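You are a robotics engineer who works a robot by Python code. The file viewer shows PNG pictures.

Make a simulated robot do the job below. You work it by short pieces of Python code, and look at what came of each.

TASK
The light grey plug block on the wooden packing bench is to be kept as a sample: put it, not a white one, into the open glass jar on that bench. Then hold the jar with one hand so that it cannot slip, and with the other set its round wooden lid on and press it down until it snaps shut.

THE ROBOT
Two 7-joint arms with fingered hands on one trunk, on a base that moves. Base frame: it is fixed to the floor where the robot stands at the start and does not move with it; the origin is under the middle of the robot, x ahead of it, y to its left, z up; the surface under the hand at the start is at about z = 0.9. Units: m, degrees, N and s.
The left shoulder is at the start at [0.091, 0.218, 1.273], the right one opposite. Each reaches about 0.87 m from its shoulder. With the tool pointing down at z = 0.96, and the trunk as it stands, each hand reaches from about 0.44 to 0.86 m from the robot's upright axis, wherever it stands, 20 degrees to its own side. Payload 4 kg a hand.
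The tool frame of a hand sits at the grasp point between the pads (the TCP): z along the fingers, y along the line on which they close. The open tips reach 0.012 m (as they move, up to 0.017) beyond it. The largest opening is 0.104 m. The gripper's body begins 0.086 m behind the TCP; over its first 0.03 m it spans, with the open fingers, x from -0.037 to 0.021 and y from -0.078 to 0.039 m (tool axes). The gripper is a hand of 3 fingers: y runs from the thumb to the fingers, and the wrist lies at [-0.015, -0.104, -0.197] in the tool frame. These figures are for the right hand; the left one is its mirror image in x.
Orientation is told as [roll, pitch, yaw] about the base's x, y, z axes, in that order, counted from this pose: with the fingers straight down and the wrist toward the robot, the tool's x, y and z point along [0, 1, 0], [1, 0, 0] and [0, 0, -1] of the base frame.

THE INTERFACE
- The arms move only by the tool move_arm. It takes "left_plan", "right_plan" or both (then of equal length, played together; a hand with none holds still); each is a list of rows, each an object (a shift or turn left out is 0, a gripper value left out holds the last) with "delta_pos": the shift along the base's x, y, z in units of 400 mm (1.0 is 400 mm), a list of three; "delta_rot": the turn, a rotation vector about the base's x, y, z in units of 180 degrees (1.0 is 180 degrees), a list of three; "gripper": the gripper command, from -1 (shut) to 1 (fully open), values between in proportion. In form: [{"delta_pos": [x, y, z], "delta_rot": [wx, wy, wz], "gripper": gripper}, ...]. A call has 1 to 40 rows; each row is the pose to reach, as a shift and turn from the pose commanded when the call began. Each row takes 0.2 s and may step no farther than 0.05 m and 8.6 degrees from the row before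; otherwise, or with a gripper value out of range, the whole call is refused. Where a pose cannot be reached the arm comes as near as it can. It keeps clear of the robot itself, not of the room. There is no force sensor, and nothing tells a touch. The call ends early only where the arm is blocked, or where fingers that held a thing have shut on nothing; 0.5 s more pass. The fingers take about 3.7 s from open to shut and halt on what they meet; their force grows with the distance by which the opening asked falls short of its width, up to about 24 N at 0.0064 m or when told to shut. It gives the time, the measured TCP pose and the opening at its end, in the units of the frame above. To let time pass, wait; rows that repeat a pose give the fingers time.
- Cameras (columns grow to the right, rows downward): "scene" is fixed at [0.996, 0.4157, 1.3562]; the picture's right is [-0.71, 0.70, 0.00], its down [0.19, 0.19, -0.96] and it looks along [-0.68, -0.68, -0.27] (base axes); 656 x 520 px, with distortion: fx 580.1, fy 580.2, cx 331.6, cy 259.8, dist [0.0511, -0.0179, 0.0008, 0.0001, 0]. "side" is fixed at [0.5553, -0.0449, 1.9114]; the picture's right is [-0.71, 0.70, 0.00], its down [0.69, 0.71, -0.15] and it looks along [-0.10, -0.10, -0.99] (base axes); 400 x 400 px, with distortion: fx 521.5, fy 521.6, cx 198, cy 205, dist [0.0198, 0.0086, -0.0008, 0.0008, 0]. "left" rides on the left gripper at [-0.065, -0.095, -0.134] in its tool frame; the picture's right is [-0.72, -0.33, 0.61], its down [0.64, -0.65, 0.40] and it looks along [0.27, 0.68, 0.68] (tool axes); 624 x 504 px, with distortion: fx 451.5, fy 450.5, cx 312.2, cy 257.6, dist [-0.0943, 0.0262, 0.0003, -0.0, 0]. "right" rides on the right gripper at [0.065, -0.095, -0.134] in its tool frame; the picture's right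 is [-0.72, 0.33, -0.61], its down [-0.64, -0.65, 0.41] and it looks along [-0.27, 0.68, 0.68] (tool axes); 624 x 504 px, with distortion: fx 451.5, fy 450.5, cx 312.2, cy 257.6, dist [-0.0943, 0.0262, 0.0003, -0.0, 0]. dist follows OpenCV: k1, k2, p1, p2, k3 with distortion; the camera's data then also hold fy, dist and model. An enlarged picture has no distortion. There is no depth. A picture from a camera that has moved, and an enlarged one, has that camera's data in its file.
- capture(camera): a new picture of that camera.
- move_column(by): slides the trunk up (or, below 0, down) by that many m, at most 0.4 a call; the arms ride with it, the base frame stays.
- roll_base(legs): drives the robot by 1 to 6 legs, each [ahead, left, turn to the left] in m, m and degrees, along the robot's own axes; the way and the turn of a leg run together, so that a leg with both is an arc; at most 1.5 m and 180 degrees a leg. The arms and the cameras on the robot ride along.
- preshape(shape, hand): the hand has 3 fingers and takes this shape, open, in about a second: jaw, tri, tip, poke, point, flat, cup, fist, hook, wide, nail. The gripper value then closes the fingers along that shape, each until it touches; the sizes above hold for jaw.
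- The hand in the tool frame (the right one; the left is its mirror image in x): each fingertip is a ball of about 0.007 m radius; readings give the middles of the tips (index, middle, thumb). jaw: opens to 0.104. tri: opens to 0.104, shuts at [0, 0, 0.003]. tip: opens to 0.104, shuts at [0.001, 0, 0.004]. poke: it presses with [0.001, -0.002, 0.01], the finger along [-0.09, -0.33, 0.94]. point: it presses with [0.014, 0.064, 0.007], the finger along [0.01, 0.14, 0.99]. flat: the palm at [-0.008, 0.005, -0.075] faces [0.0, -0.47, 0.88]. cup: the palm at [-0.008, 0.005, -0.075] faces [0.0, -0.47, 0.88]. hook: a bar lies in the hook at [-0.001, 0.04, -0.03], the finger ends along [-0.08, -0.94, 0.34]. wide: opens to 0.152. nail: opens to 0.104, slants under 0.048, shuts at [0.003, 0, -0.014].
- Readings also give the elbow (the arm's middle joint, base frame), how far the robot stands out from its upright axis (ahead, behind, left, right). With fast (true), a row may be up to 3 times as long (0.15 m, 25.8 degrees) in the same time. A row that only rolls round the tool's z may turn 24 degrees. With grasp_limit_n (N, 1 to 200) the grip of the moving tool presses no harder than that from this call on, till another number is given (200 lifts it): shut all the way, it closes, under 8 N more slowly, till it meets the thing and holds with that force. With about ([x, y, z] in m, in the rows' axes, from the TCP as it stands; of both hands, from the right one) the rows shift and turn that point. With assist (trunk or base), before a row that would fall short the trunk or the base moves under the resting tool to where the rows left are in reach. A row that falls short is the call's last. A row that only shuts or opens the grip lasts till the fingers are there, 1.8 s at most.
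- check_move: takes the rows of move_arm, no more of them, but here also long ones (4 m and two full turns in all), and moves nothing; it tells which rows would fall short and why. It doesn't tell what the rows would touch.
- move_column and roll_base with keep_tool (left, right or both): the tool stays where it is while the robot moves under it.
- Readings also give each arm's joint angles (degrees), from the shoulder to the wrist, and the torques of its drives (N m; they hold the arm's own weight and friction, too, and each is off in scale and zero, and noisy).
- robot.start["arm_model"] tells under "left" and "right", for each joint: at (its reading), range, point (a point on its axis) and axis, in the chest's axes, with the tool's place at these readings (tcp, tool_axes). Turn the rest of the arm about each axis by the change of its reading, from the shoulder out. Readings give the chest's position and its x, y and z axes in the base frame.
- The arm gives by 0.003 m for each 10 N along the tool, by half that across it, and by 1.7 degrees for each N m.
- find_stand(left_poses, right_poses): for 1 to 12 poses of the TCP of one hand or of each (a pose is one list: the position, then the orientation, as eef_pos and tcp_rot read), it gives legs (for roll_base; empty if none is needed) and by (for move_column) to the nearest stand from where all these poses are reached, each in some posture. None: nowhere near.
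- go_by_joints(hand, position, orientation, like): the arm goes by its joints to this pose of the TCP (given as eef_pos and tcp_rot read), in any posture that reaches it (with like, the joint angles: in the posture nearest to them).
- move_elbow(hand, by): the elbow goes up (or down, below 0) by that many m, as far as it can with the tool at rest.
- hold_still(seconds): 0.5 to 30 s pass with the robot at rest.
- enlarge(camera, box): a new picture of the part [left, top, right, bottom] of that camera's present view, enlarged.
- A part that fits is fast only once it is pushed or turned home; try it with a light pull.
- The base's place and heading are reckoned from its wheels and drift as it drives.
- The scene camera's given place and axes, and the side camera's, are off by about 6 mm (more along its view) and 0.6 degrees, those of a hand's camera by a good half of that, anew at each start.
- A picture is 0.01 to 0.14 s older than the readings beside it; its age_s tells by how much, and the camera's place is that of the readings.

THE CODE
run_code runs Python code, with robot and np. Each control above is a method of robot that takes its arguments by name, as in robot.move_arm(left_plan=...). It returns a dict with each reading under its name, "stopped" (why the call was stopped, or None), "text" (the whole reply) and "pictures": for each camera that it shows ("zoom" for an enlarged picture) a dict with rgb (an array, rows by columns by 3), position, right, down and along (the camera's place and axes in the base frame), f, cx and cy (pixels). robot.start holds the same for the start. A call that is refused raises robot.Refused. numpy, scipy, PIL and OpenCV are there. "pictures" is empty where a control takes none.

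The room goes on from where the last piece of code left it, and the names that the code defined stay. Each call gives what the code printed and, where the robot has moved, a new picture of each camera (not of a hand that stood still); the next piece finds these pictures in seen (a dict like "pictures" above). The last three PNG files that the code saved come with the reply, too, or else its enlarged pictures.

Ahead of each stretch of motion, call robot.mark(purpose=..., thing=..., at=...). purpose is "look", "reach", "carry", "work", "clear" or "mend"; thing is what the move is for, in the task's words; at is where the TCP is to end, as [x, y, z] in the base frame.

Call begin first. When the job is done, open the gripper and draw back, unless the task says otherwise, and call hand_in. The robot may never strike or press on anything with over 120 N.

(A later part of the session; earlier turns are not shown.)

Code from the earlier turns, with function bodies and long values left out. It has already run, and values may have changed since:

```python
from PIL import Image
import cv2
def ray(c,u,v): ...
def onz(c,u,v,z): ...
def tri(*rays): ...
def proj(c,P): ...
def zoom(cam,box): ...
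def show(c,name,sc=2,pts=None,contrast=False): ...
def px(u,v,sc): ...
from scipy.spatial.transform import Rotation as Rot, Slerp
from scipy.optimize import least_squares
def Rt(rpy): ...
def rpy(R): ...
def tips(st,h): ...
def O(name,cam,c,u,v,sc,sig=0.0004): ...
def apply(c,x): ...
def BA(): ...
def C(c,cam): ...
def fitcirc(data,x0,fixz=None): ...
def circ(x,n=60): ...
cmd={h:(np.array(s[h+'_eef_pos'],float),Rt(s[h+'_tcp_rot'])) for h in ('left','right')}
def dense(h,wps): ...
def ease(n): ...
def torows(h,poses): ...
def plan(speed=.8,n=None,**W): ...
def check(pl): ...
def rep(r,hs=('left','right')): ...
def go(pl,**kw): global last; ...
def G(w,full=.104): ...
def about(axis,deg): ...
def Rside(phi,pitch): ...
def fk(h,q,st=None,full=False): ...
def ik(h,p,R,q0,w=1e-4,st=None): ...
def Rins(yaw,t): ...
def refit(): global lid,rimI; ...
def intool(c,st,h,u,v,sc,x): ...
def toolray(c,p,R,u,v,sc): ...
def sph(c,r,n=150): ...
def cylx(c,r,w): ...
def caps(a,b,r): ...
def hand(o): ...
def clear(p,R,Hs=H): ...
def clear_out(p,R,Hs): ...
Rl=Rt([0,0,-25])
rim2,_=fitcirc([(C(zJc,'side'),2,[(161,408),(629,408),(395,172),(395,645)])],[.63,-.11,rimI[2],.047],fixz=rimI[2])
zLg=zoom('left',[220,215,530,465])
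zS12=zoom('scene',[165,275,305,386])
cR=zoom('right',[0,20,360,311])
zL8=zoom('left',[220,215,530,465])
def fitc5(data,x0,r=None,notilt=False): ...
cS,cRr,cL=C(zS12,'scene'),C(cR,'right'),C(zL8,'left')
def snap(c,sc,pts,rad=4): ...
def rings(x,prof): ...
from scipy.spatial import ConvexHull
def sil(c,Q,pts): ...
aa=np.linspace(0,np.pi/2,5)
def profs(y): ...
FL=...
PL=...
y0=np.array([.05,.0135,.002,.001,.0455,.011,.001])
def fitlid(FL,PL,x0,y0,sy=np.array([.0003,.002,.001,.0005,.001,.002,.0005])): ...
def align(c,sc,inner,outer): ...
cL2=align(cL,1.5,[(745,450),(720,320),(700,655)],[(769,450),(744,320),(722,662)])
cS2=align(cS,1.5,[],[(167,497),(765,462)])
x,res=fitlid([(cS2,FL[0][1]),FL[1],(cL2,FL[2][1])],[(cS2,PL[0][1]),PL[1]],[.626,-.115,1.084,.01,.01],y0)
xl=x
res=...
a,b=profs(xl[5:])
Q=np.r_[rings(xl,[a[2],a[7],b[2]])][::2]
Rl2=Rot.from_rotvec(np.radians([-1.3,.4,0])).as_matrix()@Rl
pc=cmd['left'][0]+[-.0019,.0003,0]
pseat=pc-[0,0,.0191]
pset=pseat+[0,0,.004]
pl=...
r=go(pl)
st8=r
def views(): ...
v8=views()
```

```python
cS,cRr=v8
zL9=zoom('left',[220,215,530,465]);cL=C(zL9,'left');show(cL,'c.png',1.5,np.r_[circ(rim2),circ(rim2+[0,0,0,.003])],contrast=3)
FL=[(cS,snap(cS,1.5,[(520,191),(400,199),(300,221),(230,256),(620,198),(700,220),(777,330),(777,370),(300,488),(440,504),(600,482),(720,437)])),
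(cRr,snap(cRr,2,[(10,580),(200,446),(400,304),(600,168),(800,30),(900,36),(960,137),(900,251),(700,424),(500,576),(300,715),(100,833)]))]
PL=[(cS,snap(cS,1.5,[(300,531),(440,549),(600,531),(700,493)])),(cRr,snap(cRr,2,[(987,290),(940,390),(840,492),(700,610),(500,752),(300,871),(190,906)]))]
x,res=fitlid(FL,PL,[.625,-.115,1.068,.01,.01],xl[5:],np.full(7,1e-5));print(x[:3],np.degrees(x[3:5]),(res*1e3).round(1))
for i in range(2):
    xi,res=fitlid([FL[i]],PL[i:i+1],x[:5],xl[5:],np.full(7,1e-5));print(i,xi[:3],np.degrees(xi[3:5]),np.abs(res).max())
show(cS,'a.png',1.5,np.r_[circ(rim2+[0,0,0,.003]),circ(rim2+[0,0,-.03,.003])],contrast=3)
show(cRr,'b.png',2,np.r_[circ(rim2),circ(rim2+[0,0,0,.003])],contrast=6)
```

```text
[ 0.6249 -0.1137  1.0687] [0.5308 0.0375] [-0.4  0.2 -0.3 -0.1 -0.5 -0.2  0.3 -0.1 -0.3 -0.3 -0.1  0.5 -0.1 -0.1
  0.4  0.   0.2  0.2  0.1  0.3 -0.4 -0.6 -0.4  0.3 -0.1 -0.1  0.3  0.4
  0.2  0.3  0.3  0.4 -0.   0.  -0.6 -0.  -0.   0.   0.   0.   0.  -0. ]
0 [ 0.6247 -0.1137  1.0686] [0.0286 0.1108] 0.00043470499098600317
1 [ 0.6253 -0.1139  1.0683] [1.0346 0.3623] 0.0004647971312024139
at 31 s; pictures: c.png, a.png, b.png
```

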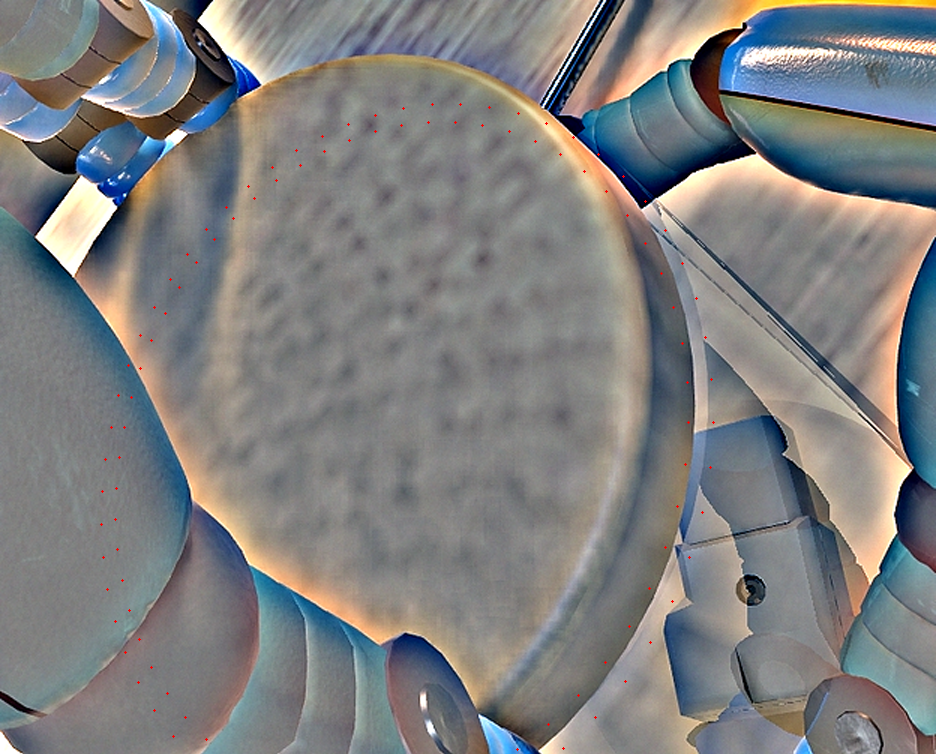

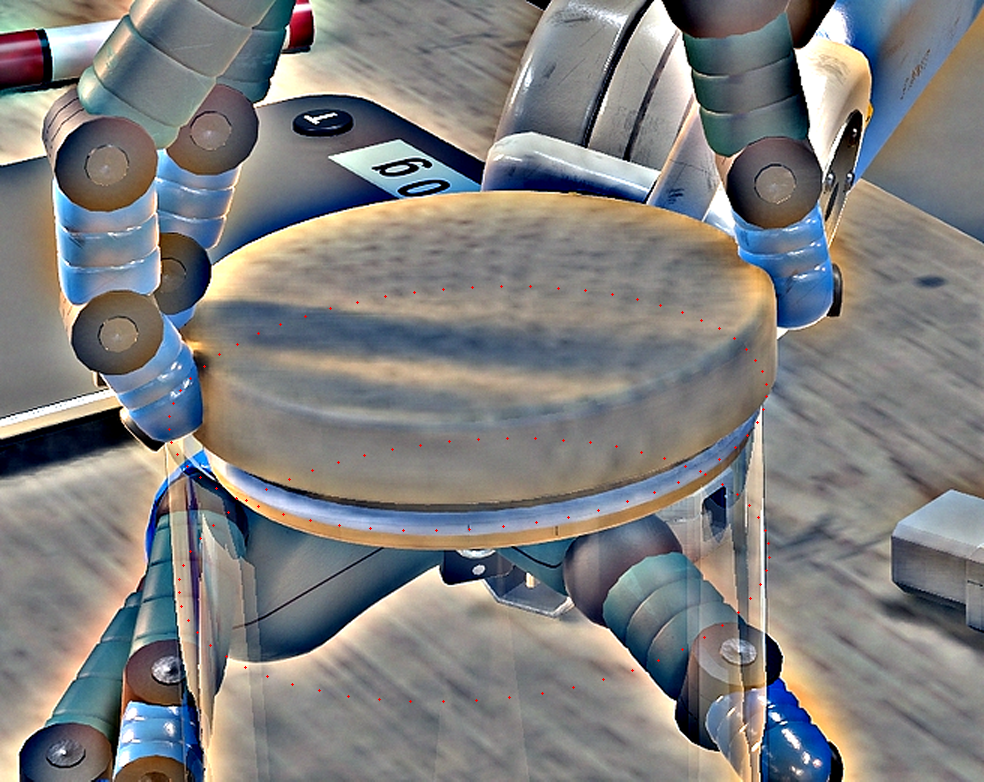

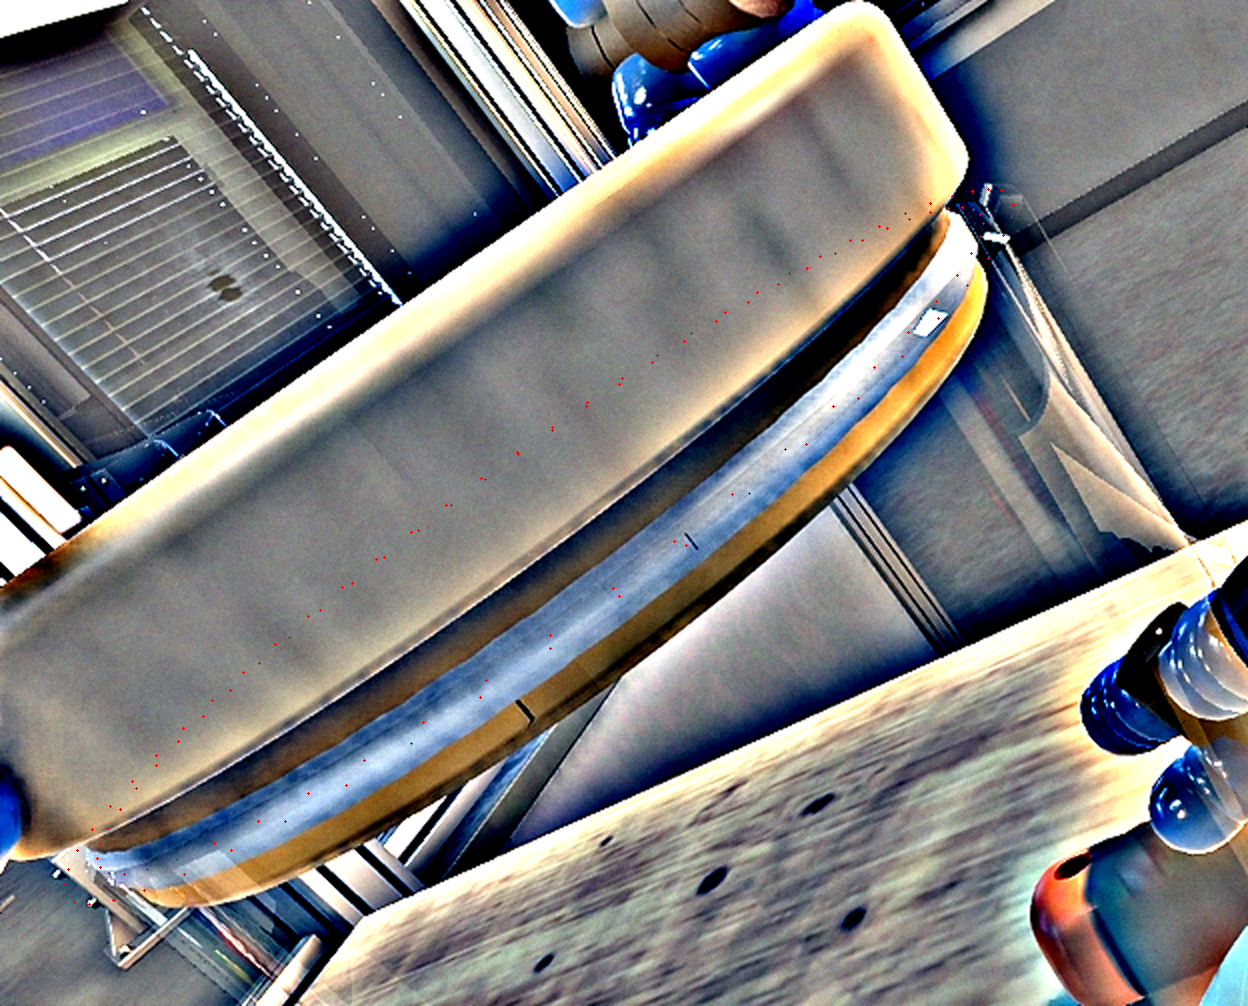

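```python
pc=cmd['left'][0]+[.0009,-.0013,0]
robot.mark(purpose='work',thing='round wooden lid',at=(pc-[0,0,.0045]).tolist())
pl={'left':[(pc-[0,0,d],Rl2,-1) for d in (.001,.003,.005,.007,.009,.011)]}
r=go(pl); st9=r; rep(r,['right'])
v9=views()
```

```text
t 32.3 stopped None
left [0.6251, -0.1162, 1.0762] [-1.0, -0.4, -24.8] cmd [ 0.6234 -0.1165  1.0699] [ -1.3473  -0.1869 -24.9978] gap 0.0937 [[-0.0068, 0.0567, 0.0034], [0.0106, 0.0542, 0.004], [0.0011, -0.0542, 0.0032]] 
  q [82.3, 24.5, -65.5, 82.6, 56.1, -70.1, 51.8] tau [13.47, 2.38, 2.88, 2.0, 0.41, -0.34, -0.27] elbow [0.4094, 0.2431, 1.2485]
chest [0.0028, -0.0021, 1.2534]
t 32.3 stopped None
right [0.6287, -0.1173, 0.9832] [73.0, 0.0, -20.2] cmd [ 0.6295 -0.1171  0.982 ] [ 73.  -0. -20.] gap 0.0924 [[0.0066, 0.0556, 0.0032], [-0.0104, 0.0504, 0.004], [-0.0009, -0.0589, 0.0006]] 
  q [17.6, 44.1, -31.1, 102.0, -147.6, 16.4, -85.8] tau [7.24, 6.7, 7.03, 6.36, -0.1, -1.5, -0.03] elbow [0.1926, -0.4298, 1.04]
chest [0.0028, -0.0021, 1.2534]
at 32 s; pictures: scene, left, side, a.png, b.png
```

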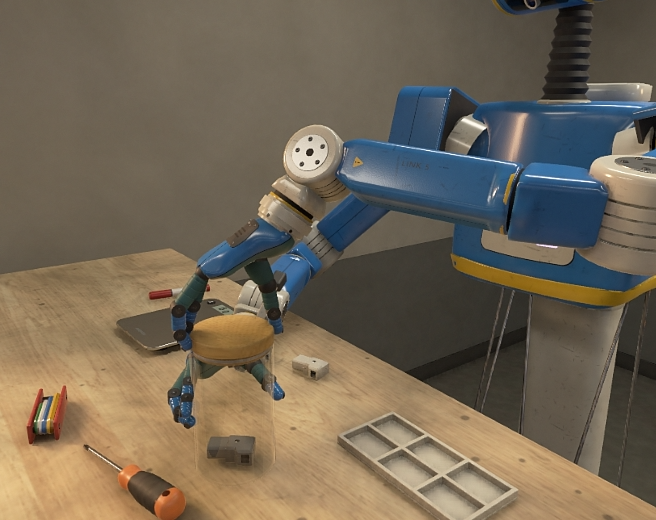

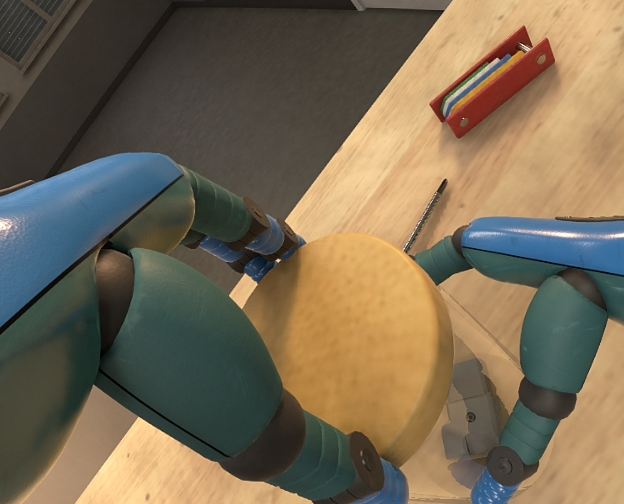

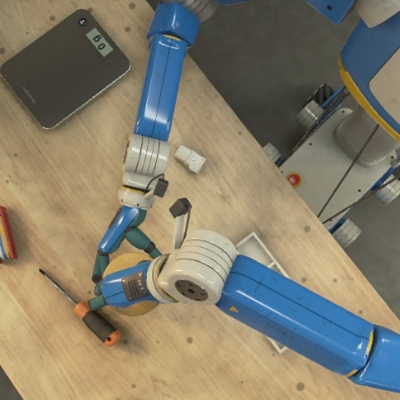

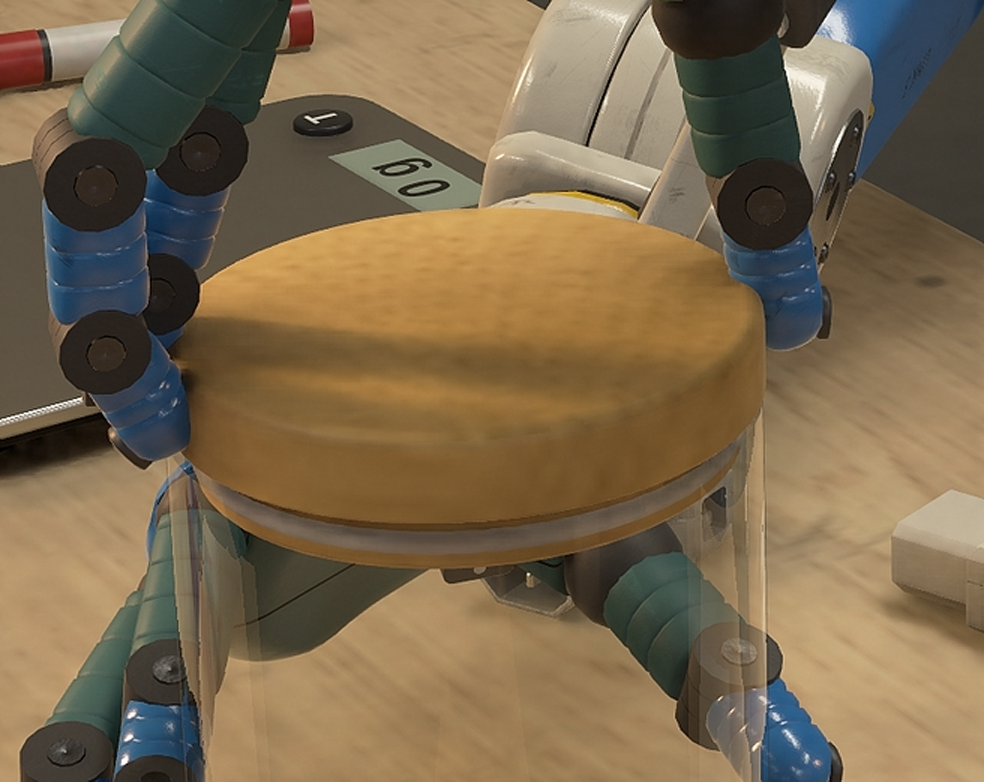

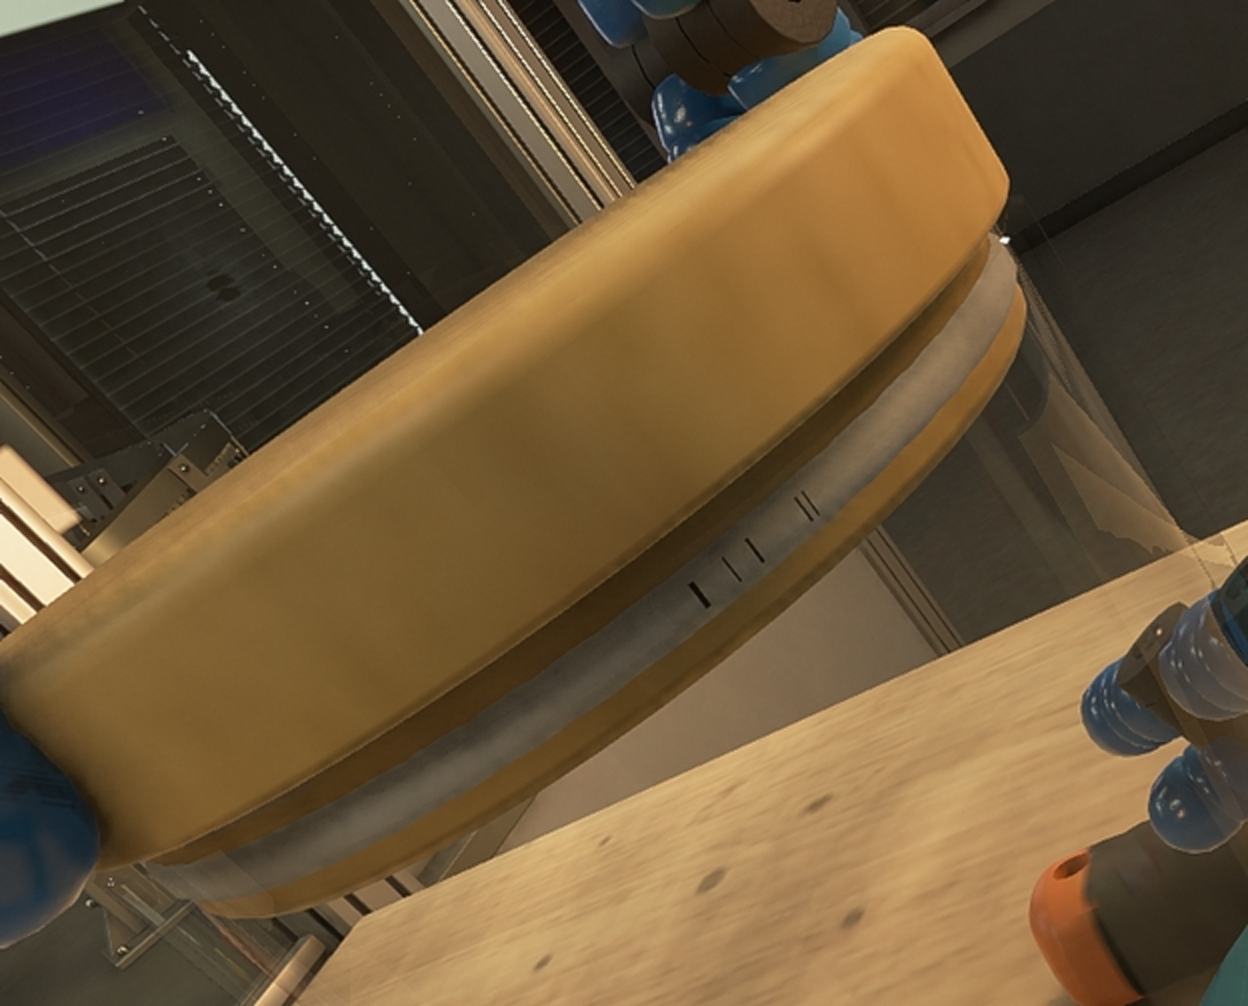

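```python
def force(h,st,ref):
    q=np.array(st[h+'_joint angles']);J=np.zeros((3,7))
    for i in range(7):
        d=np.zeros(7);d[i]=.1;J[:,i]=(fk(h,q+d,st)[0]-fk(h,q-d,st)[0])/np.radians(.2)
    return np.linalg.lstsq(J.T,np.array(st[h+'_joint torques'])-np.array(ref[h+'_joint torques']),rcond=None)[0].round(1)
print(force('left',st9,st8))
robot.mark(purpose='work',thing='round wooden lid',at=st9['left_eef_pos'])
pc2=cmd['left'][0].copy()
pl={'left':[(pc2+np.array([-.0015,.0002,-.010])*f,Rl2,-1) for f in (.25,.5,.75,1)]}
r=go(pl); st10=r; rep(r,['right']); print(force('left',st10,st8))
v10=views()
```

```text
[ -1.2   0.1 -10.7]
t 33.3 stopped None
left [0.6231, -0.1157, 1.0749] [-1.2, -0.8, -24.7] cmd [ 0.6219 -0.1163  1.0599] [ -1.3473  -0.1869 -24.9978] gap 0.0936 [[-0.0061, 0.0572, 0.0033], [0.0122, 0.0549, 0.0041], [0.001, -0.053, 0.0028]] 
  q [81.9, 24.4, -65.6, 82.5, 55.4, -69.7, 52.1] tau [6.07, 0.76, -3.38, 2.43, 1.61, -1.27, -0.41] elbow [0.4098, 0.2419, 1.2448]
chest [0.0006, -0.0013, 1.2549]
t 33.3 stopped None
right [0.6283, -0.1184, 0.983] [72.9, -0.2, -20.3] cmd [ 0.6295 -0.1171  0.982 ] [ 73.  -0. -20.] gap 0.0925 [[0.0052, 0.0552, 0.0031], [-0.0108, 0.052, 0.0038], [-0.0009, -0.0589, 0.0006]] 
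  q [17.6, 44.0, -31.1, 101.8, -147.7, 16.4, -85.8] tau [7.91, 6.31, 7.0, 7.85, 0.09, -2.03, -0.06] elbow [0.1906, -0.4313, 1.0346]
chest [0.0006, -0.0013, 1.2549]
[ -4.3   1.4 -23.9]
at 33 s; pictures: scene, side, a.png, b.png
```

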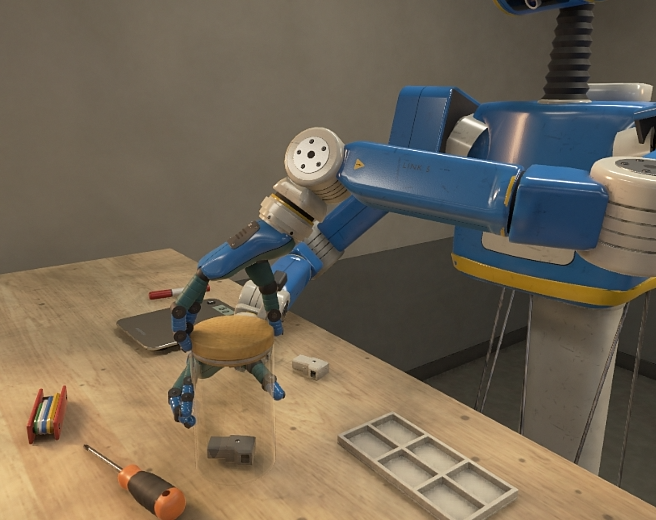

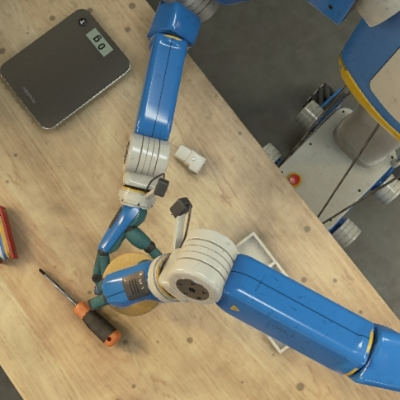

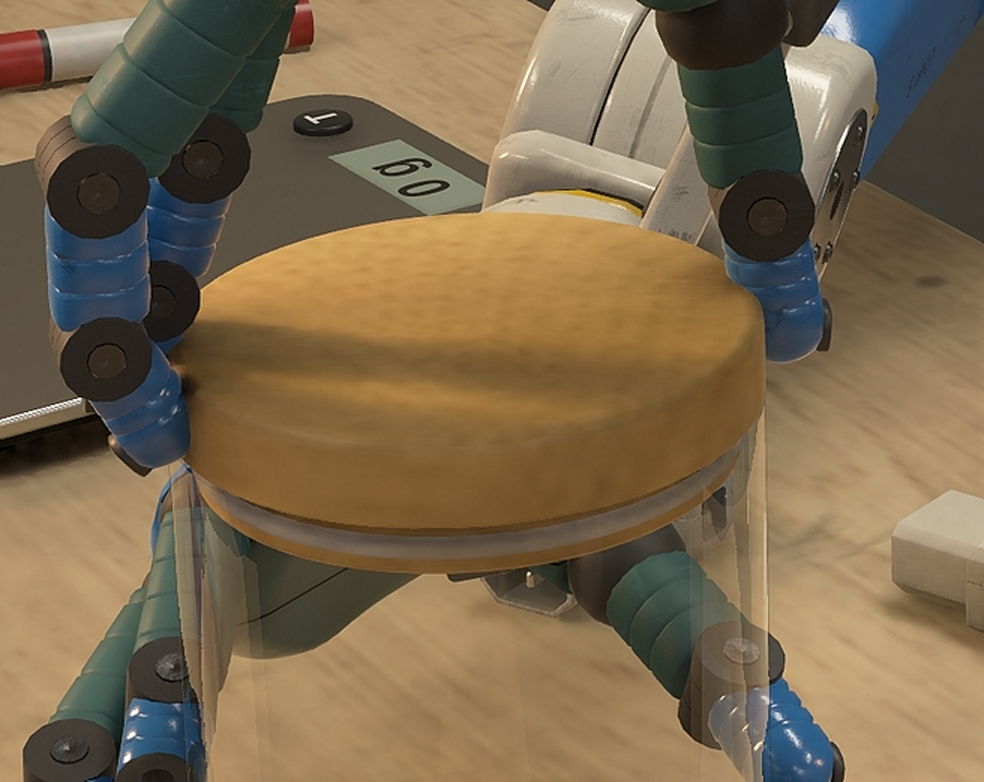

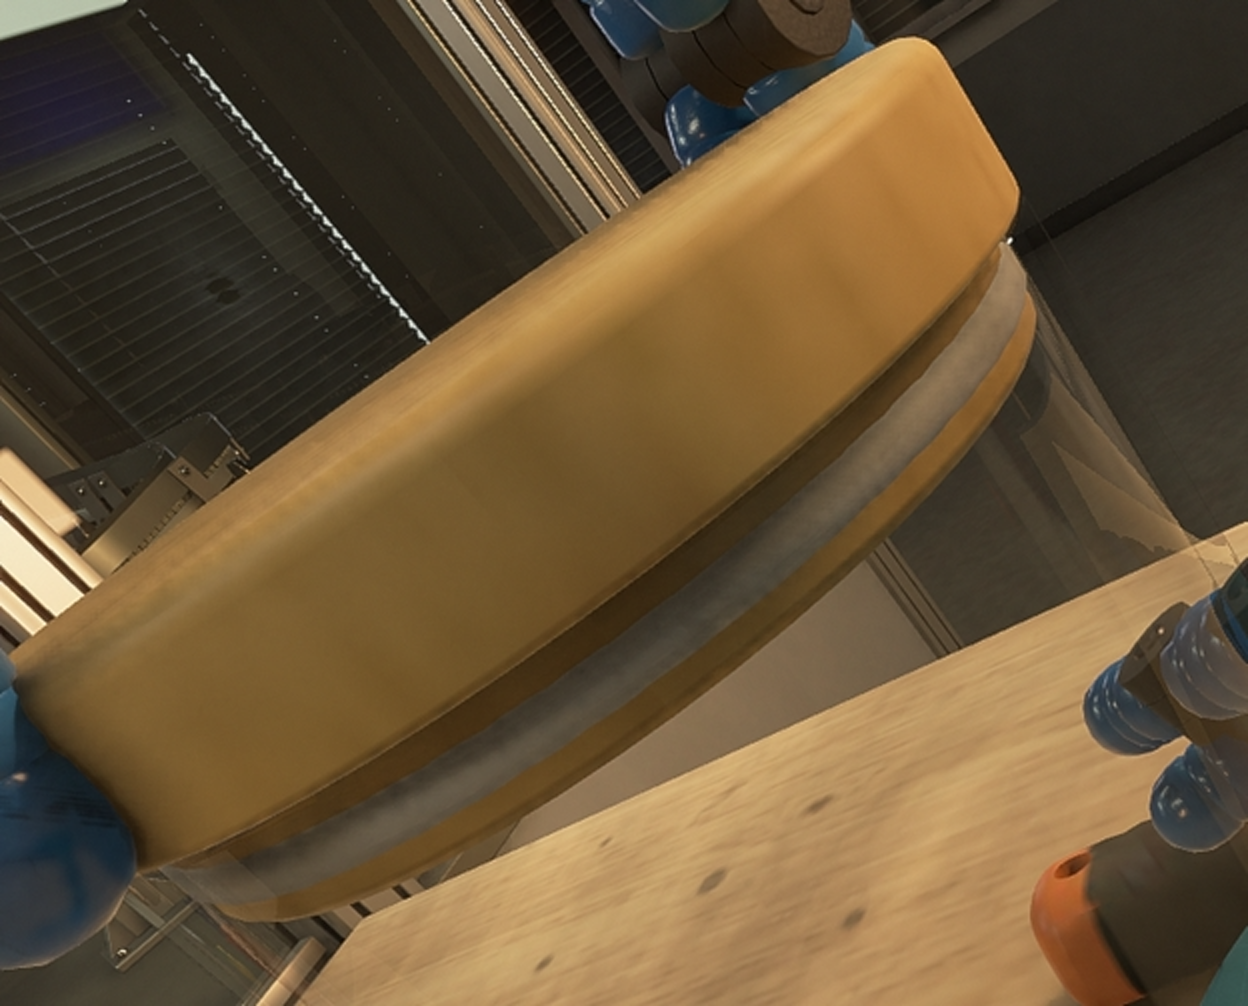

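```python
cS,cRr=v10
FL=[(cS,snap(cS,1.5,[(510,212),(400,219),(300,241),(230,270),(620,221),(700,246),(766,350),(766,390),(300,513),(420,528),(600,503),(720,454)]))]
PL=[(cS,snap(cS,1.5,[(300,557),(430,573),(600,551),(700,507)]))]
x,res=fitlid(FL,PL,[.625,-.115,1.064,.01,.01],xl[5:],np.full(7,1e-5));print(x[:3],np.degrees(x[3:5]),(res*1e3).round(1))
FL.append((cRr,snap(cRr,2,[(40,630),(240,473),(430,342),(640,198),(850,63),(960,85),(1010,172),(940,319),(760,475),(500,668),(300,795)])))
PL.append((cRr,snap(cRr,2,[(1035,325),(980,428),(880,538),(700,684),(500,832),(280,921)])))
x,res=fitlid(FL,PL,[.625,-.115,1.064,.01,.01],xl[5:],np.full(7,1e-5));print(x[:3],np.degrees(x[3:5]),(res*1e3).round(1),rim2)
e10=zoom('right',[240,65,344,149]);show(e10,'a.png',1.5,contrast=4)
f10=zoom('right',[0,255,104,339]);show(f10,'b.png',1.5)
```

```text
[ 0.6274 -0.1131  1.0653] [-0.2768 -0.0042] [ 0.   0.  -0.  -0.1  0.1  0.  -0.3  0.   0.  -0.1 -0.  -0.1  0.  -0.
  0.   0.4 -0.   0.  -0.   0.   0.   0.  -0. ]
[ 0.6254 -0.1164  1.0637] [0.2719 0.0676] [-0.2 -0.1 -0.   0.  -0.1 -0.   0.3  0.6 -0.2 -0.3  0.1  0.4 -0.3  0.
  0.2  0.2  0.   0.4  0.3  0.4  0.5 -0.5  0.1 -0.1 -0.   0.3  0.9  0.5
  0.3 -0.5 -0.5 -0.1 -1.1  0.1 -0.   0.  -0.   0.  -0.   0. ] [ 0.6257 -0.115   1.0643  0.0469]
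at 33 s; pictures: a.png, b.png
```

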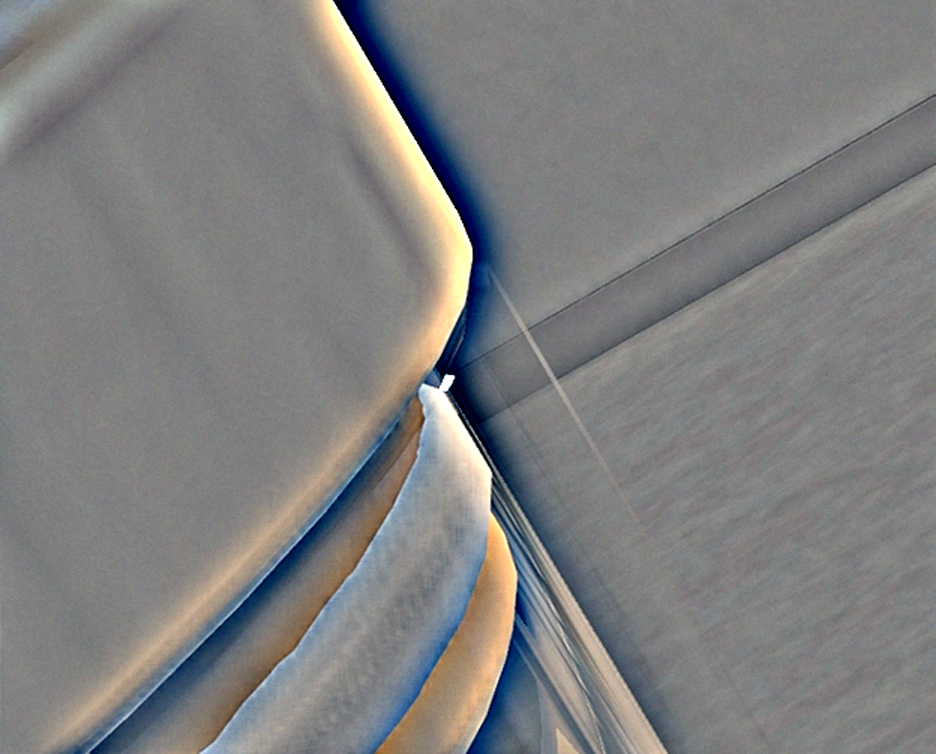

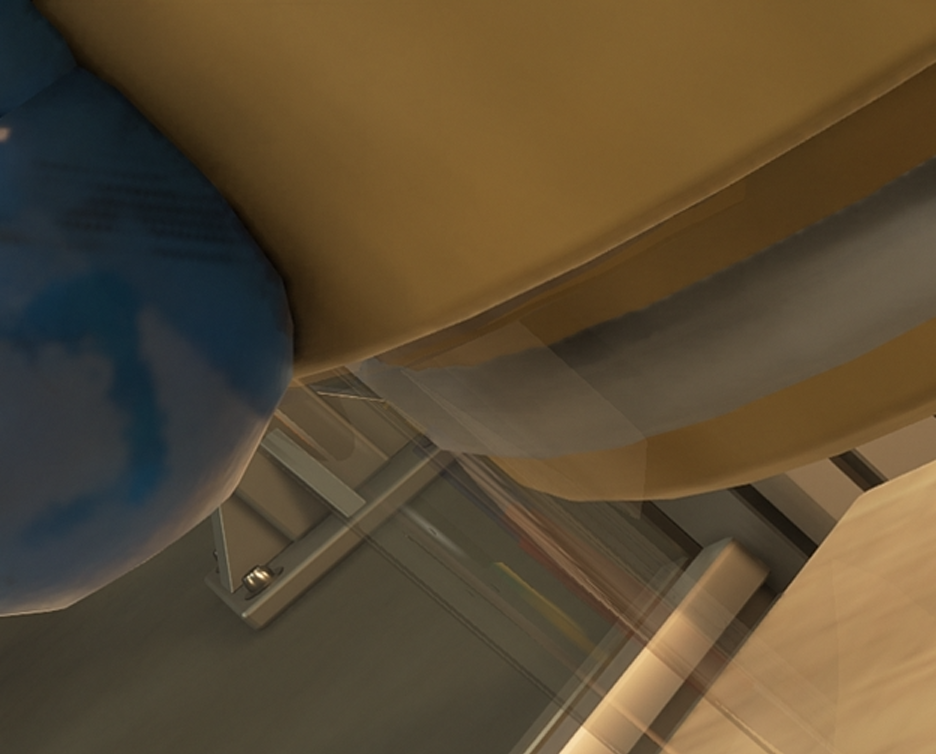

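```python
ppull=np.array([pc2[0],pc2[1],1.0800]); p0=cmd['left'][0].copy()
robot.mark(purpose='work',thing='round wooden lid',at=ppull.tolist())
pl={'left':[(p0+(ppull-p0)*f,Rl2,-1) for f in (.25,.5,.72,.88,1)]}
r=go(pl); st11=r; rep(r,['right']); print(force('left',st11,st8),force('right',st11,st8))
v11=views()
e11=zoom('right',[240,65,344,149]);show(e11,'c.png',1.5,contrast=4)
```

```text
t 34.7 stopped None
left [0.6239, -0.1163, 1.0807] [-1.2, -0.1, -24.8] cmd [ 0.6234 -0.1165  1.08  ] [ -1.3473  -0.1869 -24.9978] gap 0.094 [[-0.0069, 0.0575, 0.0037], [0.0122, 0.0549, 0.0041], [0.001, -0.053, 0.0028]] 
  q [82.4, 24.5, -65.0, 82.6, 56.4, -70.8, 51.6] tau [20.38, 4.16, 7.81, 2.01, -0.28, 0.34, -0.3] elbow [0.4081, 0.2436, 1.2484]
chest [0.0039, -0.002, 1.254]
t 34.7 stopped None
right [0.63, -0.1176, 0.9821] [73.0, 0.1, -20.2] cmd [ 0.6295 -0.1171  0.982 ] [ 73.  -0. -20.] gap 0.0911 [[0.006, 0.0544, 0.0035], [-0.0108, 0.052, 0.0038], [-0.0009, -0.0575, 0.0021]] 
  q [17.6, 44.1, -31.0, 102.2, -147.6, 16.6, -85.7] tau [7.51, 7.78, 7.21, 6.35, -0.16, -1.55, -0.09] elbow [0.1891, -0.4288, 1.034]
chest [0.0039, -0.002, 1.254]
[-0.6  0.7  1.9] [-1.3 -0.   1.5]
at 35 s; pictures: scene, left, side, a.png, b.png, c.png
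```

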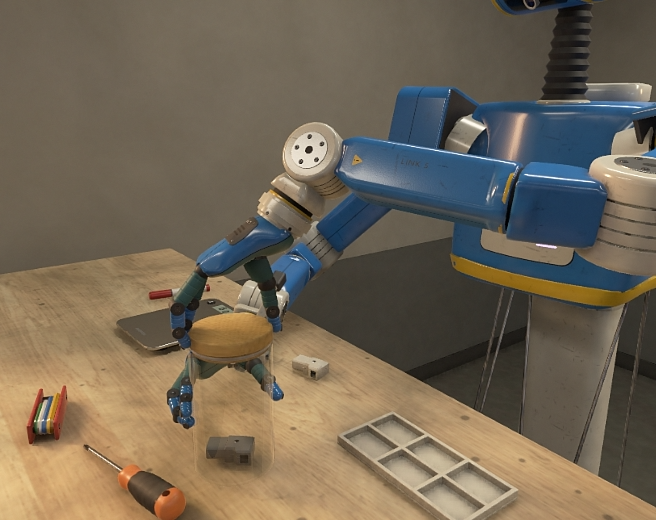

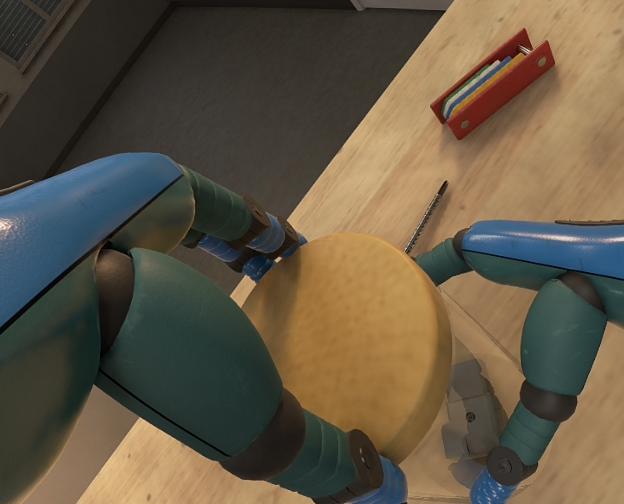

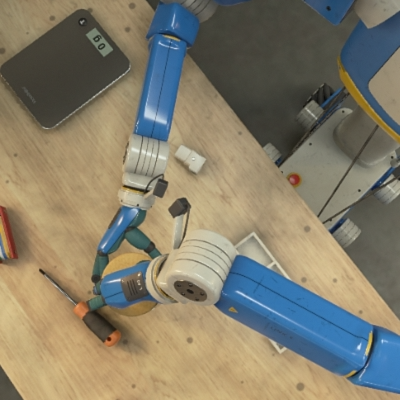

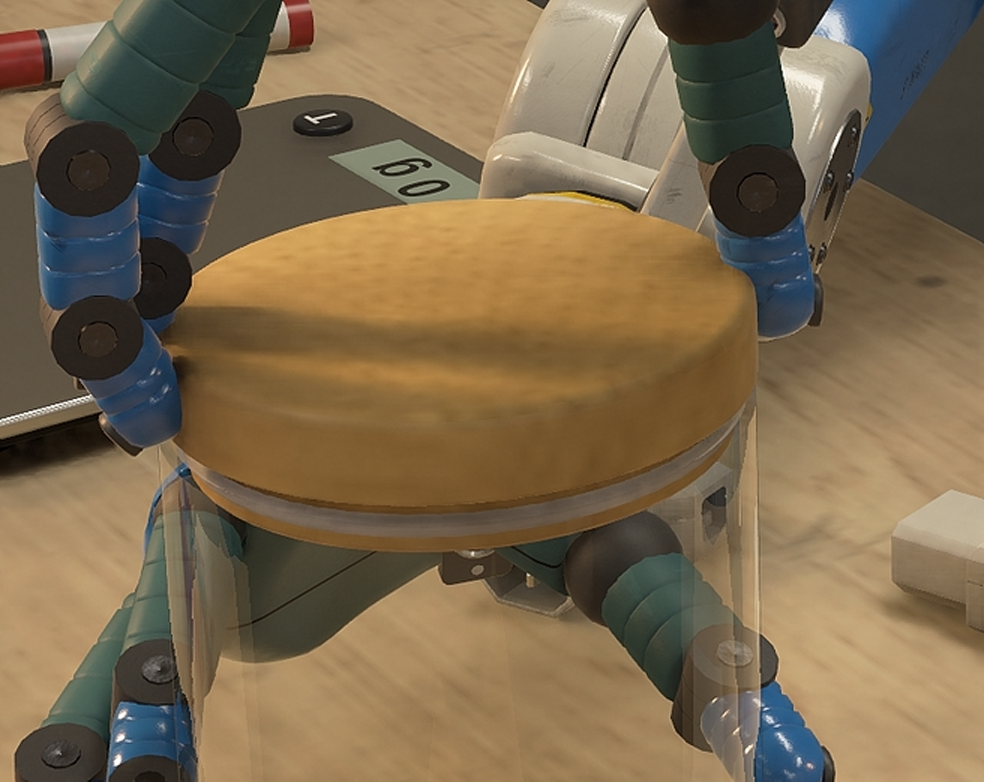

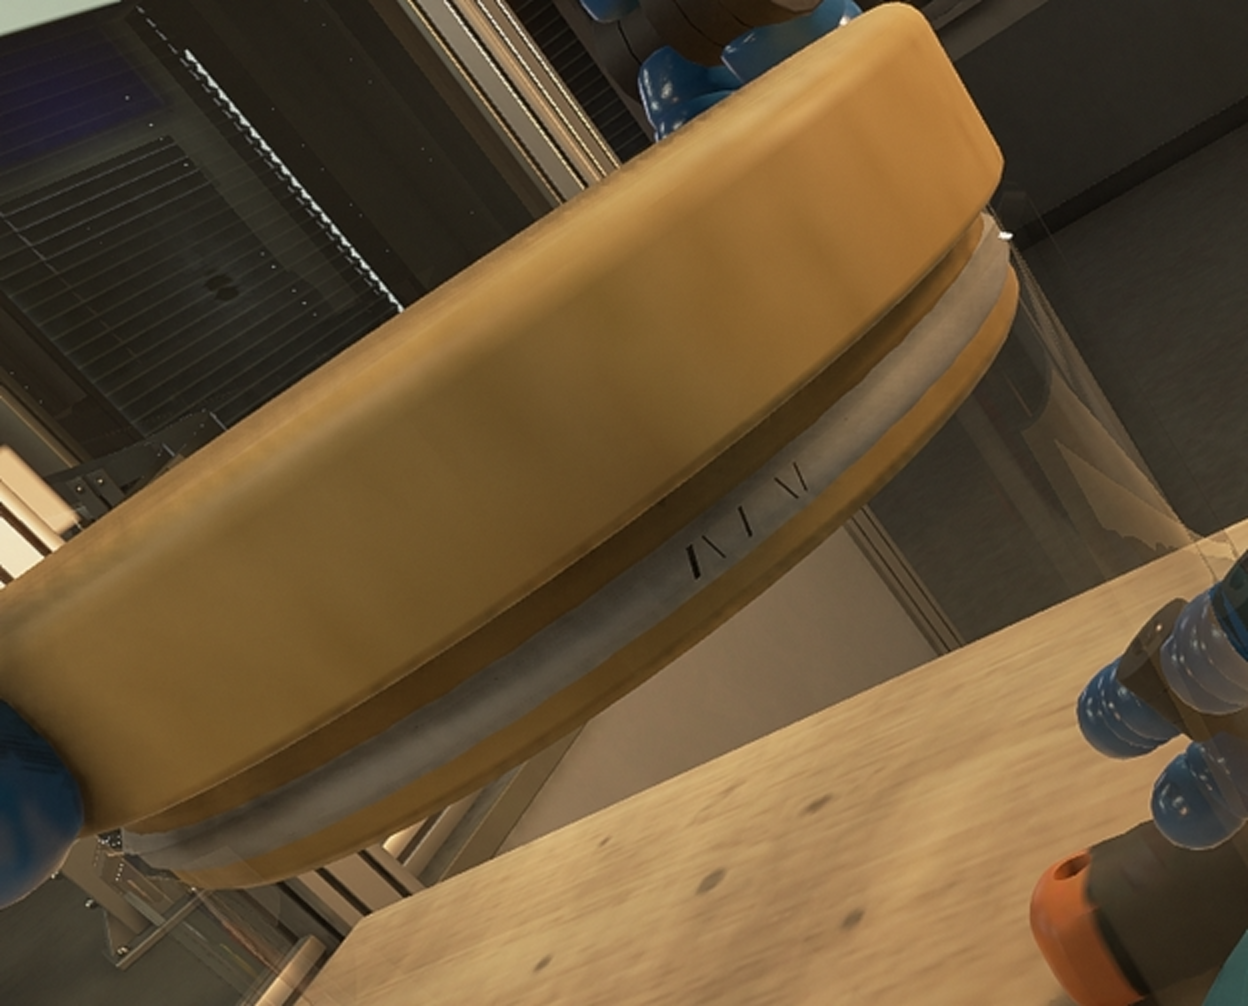

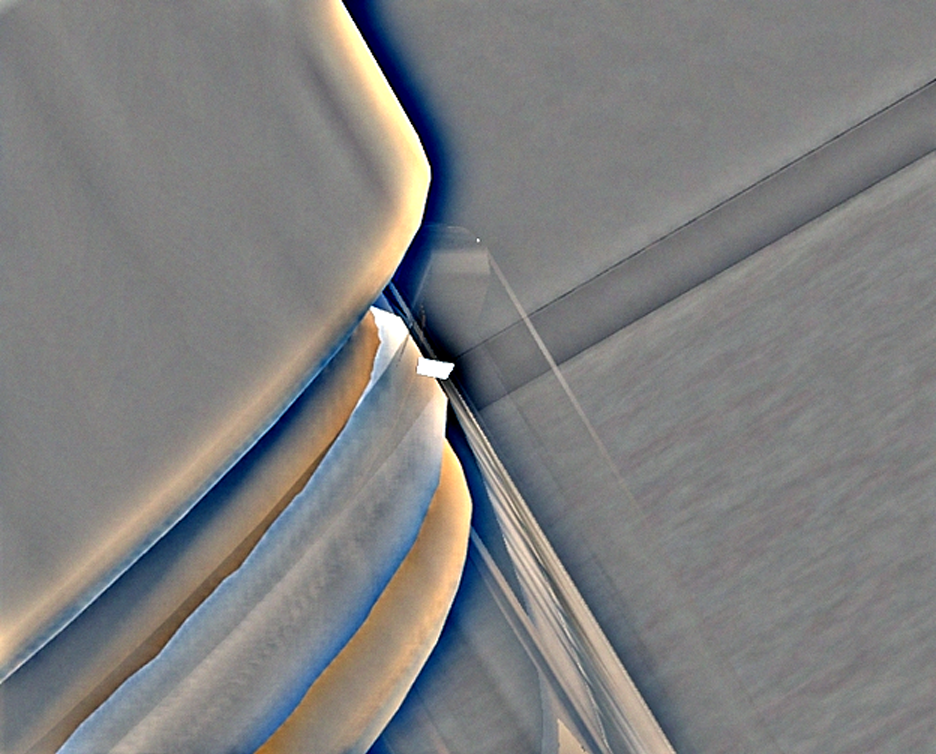

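```python
zJ4=zoom('scene',[170,405,300,508]);show(C(zJ4,'scene'),'a.png',1.5,circ(rim2-[0,0,.1596,0]),contrast=3)
cS,cRr=v11
show(cS,'b.png',1.5,np.r_[circ(rim2+[0,0,0,.003]),circ(rim2+[0,0,-.03,.003])],contrast=3)
zL10=zoom('left',[220,215,530,465]);show(C(zL10,'left'),'c.png',1.5,np.r_[circ(rim2),circ(rim2+[0,0,0,.003])],contrast=3)
FL=[(cS,snap(cS,1.5,[(500,199),(400,205),(300,226),(220,258),(620,208),(700,234),(757,330),(757,370),(300,494),(420,507),(600,479),(720,427)])),
(cRr,snap(cRr,2,[(20,576),(200,447),(400,313),(600,181),(830,38),(945,52),(995,140),(920,287),(740,441),(500,618),(300,737)]))]
PL=[(cS,snap(cS,1.5,[(300,538),(430,551),(600,527),(700,479)])),(cRr,snap(cRr,2,[(1018,293),(965,394),(860,508),(700,638),(500,787),(235,888)]))]
x,res=fitlid(FL,PL,[.625,-.115,1.068,.01,.01],xl[5:],np.full(7,1e-5));print(x[:3],np.degrees(x[3:5]),(res*1e3).round(1))
```

```text
[ 0.6258 -0.1163  1.0668] [-0.0936 -1.1098] [ 0.3  0.4  0.5  0.6  0.9  0.  -0.6 -0.5 -0.  -0.1 -0.3 -0.5 -0.5 -0.4
 -0.3 -0.5 -0.6 -1.2 -1.1  0.3  0.4  0.4  0.3  0.1 -0.1 -0.2 -0.5 -0.6
 -0.1  0.  -0.   1.  -0.8 -0.1  0.  -0.   0.  -0.  -0.   0. ]
at 35 s; pictures: a.png, b.png, c.png
```

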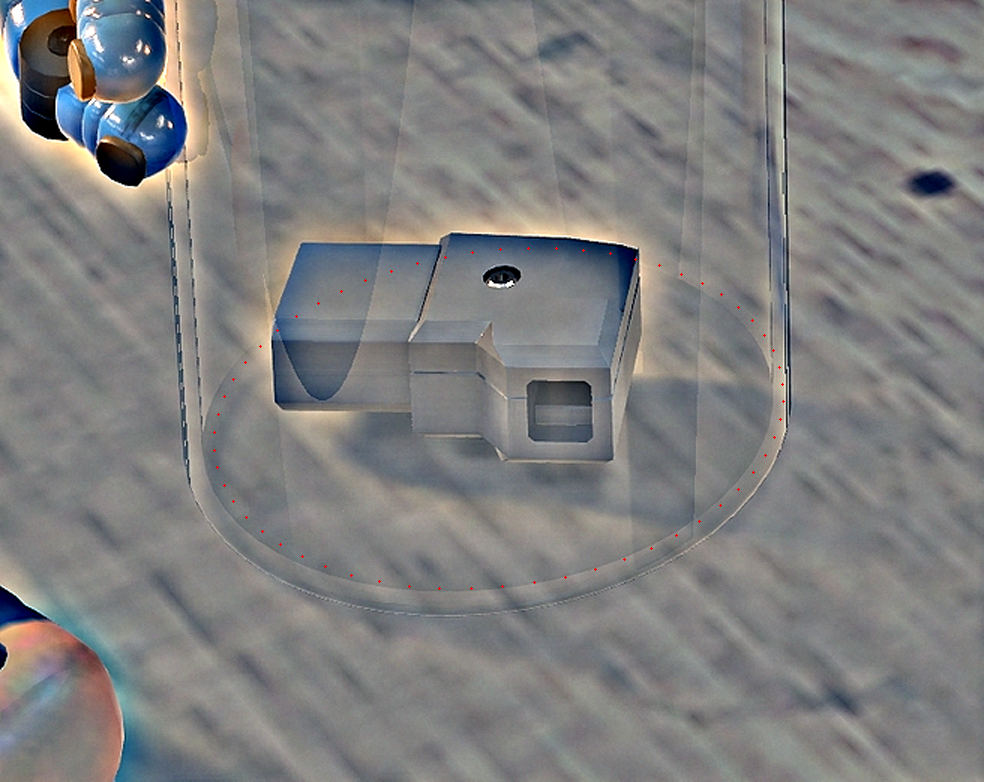

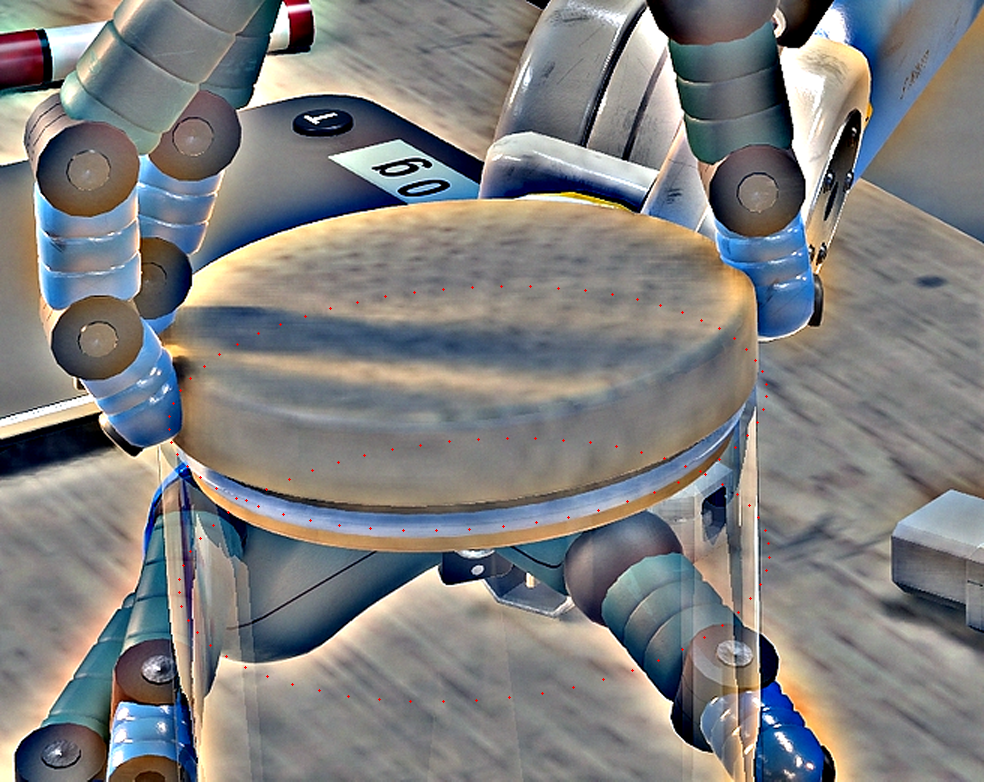

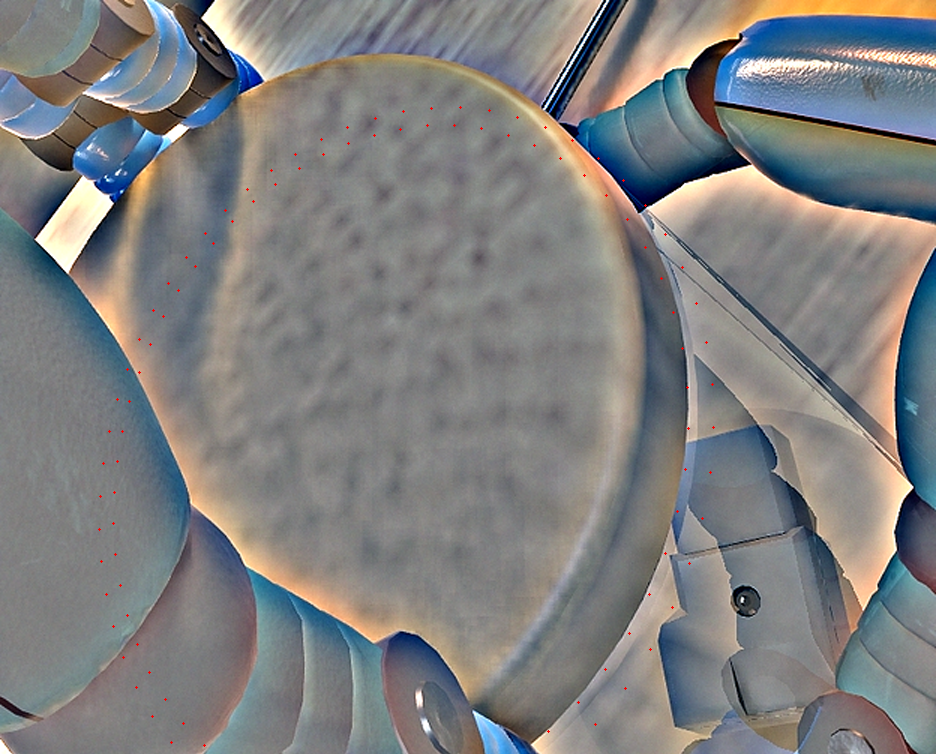

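```python
p0=cmd['left'][0].copy()
robot.mark(purpose='work',thing='round wooden lid',at=[float(p0[0]),float(p0[1]),1.074])
zs=[1.086,1.092,1.092,1.086,1.080,1.076,1.072,1.068,1.064,1.060,1.057,1.054,1.052]
def lat(z): return np.array([-.0012,.0003,0])*np.clip((1.075-z)/.02,0,2)
pl={'left':[(np.r_[p0[:2],z]+lat(z),Rl2,-1) for z in zs]}
r=go(pl); st12=r; rep(r,['right']); print(force('left',st12,st8),force('right',st12,st8))
v12=views()
e12=zoom('right',[240,65,344,149]);show(e12,'c.png',1.5,contrast=4)
```

```text
t 37.7 stopped None
left [0.6234, -0.1167, 1.0703] [-1.4, -1.9, -24.8] cmd [ 0.622  -0.1162  1.052 ] [ -1.3473  -0.1869 -24.9978] gap 0.094 [[-0.0066, 0.0585, 0.0036], [0.012, 0.0561, 0.0031], [0.0008, -0.0518, 0.0037]] 
  q [82.0, 24.7, -66.4, 83.1, 54.8, -68.5, 53.1] tau [3.02, 0.75, -6.12, 1.07, 1.96, -1.71, -0.43] elbow [0.4098, 0.2443, 1.2434]
chest [-0.0008, -0.0004, 1.2508]
t 37.7 stopped None
right [0.6289, -0.1179, 0.9838] [73.0, 0.1, -20.3] cmd [ 0.6295 -0.1171  0.982 ] [ 73.  -0. -20.] gap 0.0949 [[0.0056, 0.0586, 0.0033], [-0.0115, 0.0531, 0.0053], [-0.0009, -0.0575, 0.0021]] 
  q [18.0, 44.3, -31.0, 102.0, -147.2, 16.8, -85.6] tau [7.71, 6.55, 6.45, 9.6, 0.07, -2.14, -0.12] elbow [0.1916, -0.43, 1.0334]
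chest [-0.0008, -0.0004, 1.2508]
[ -1.4   0.8 -30.6] [-8.6  1.3  4.8]
at 38 s; pictures: scene, right, left, side, a.png, b.png, c.png
```

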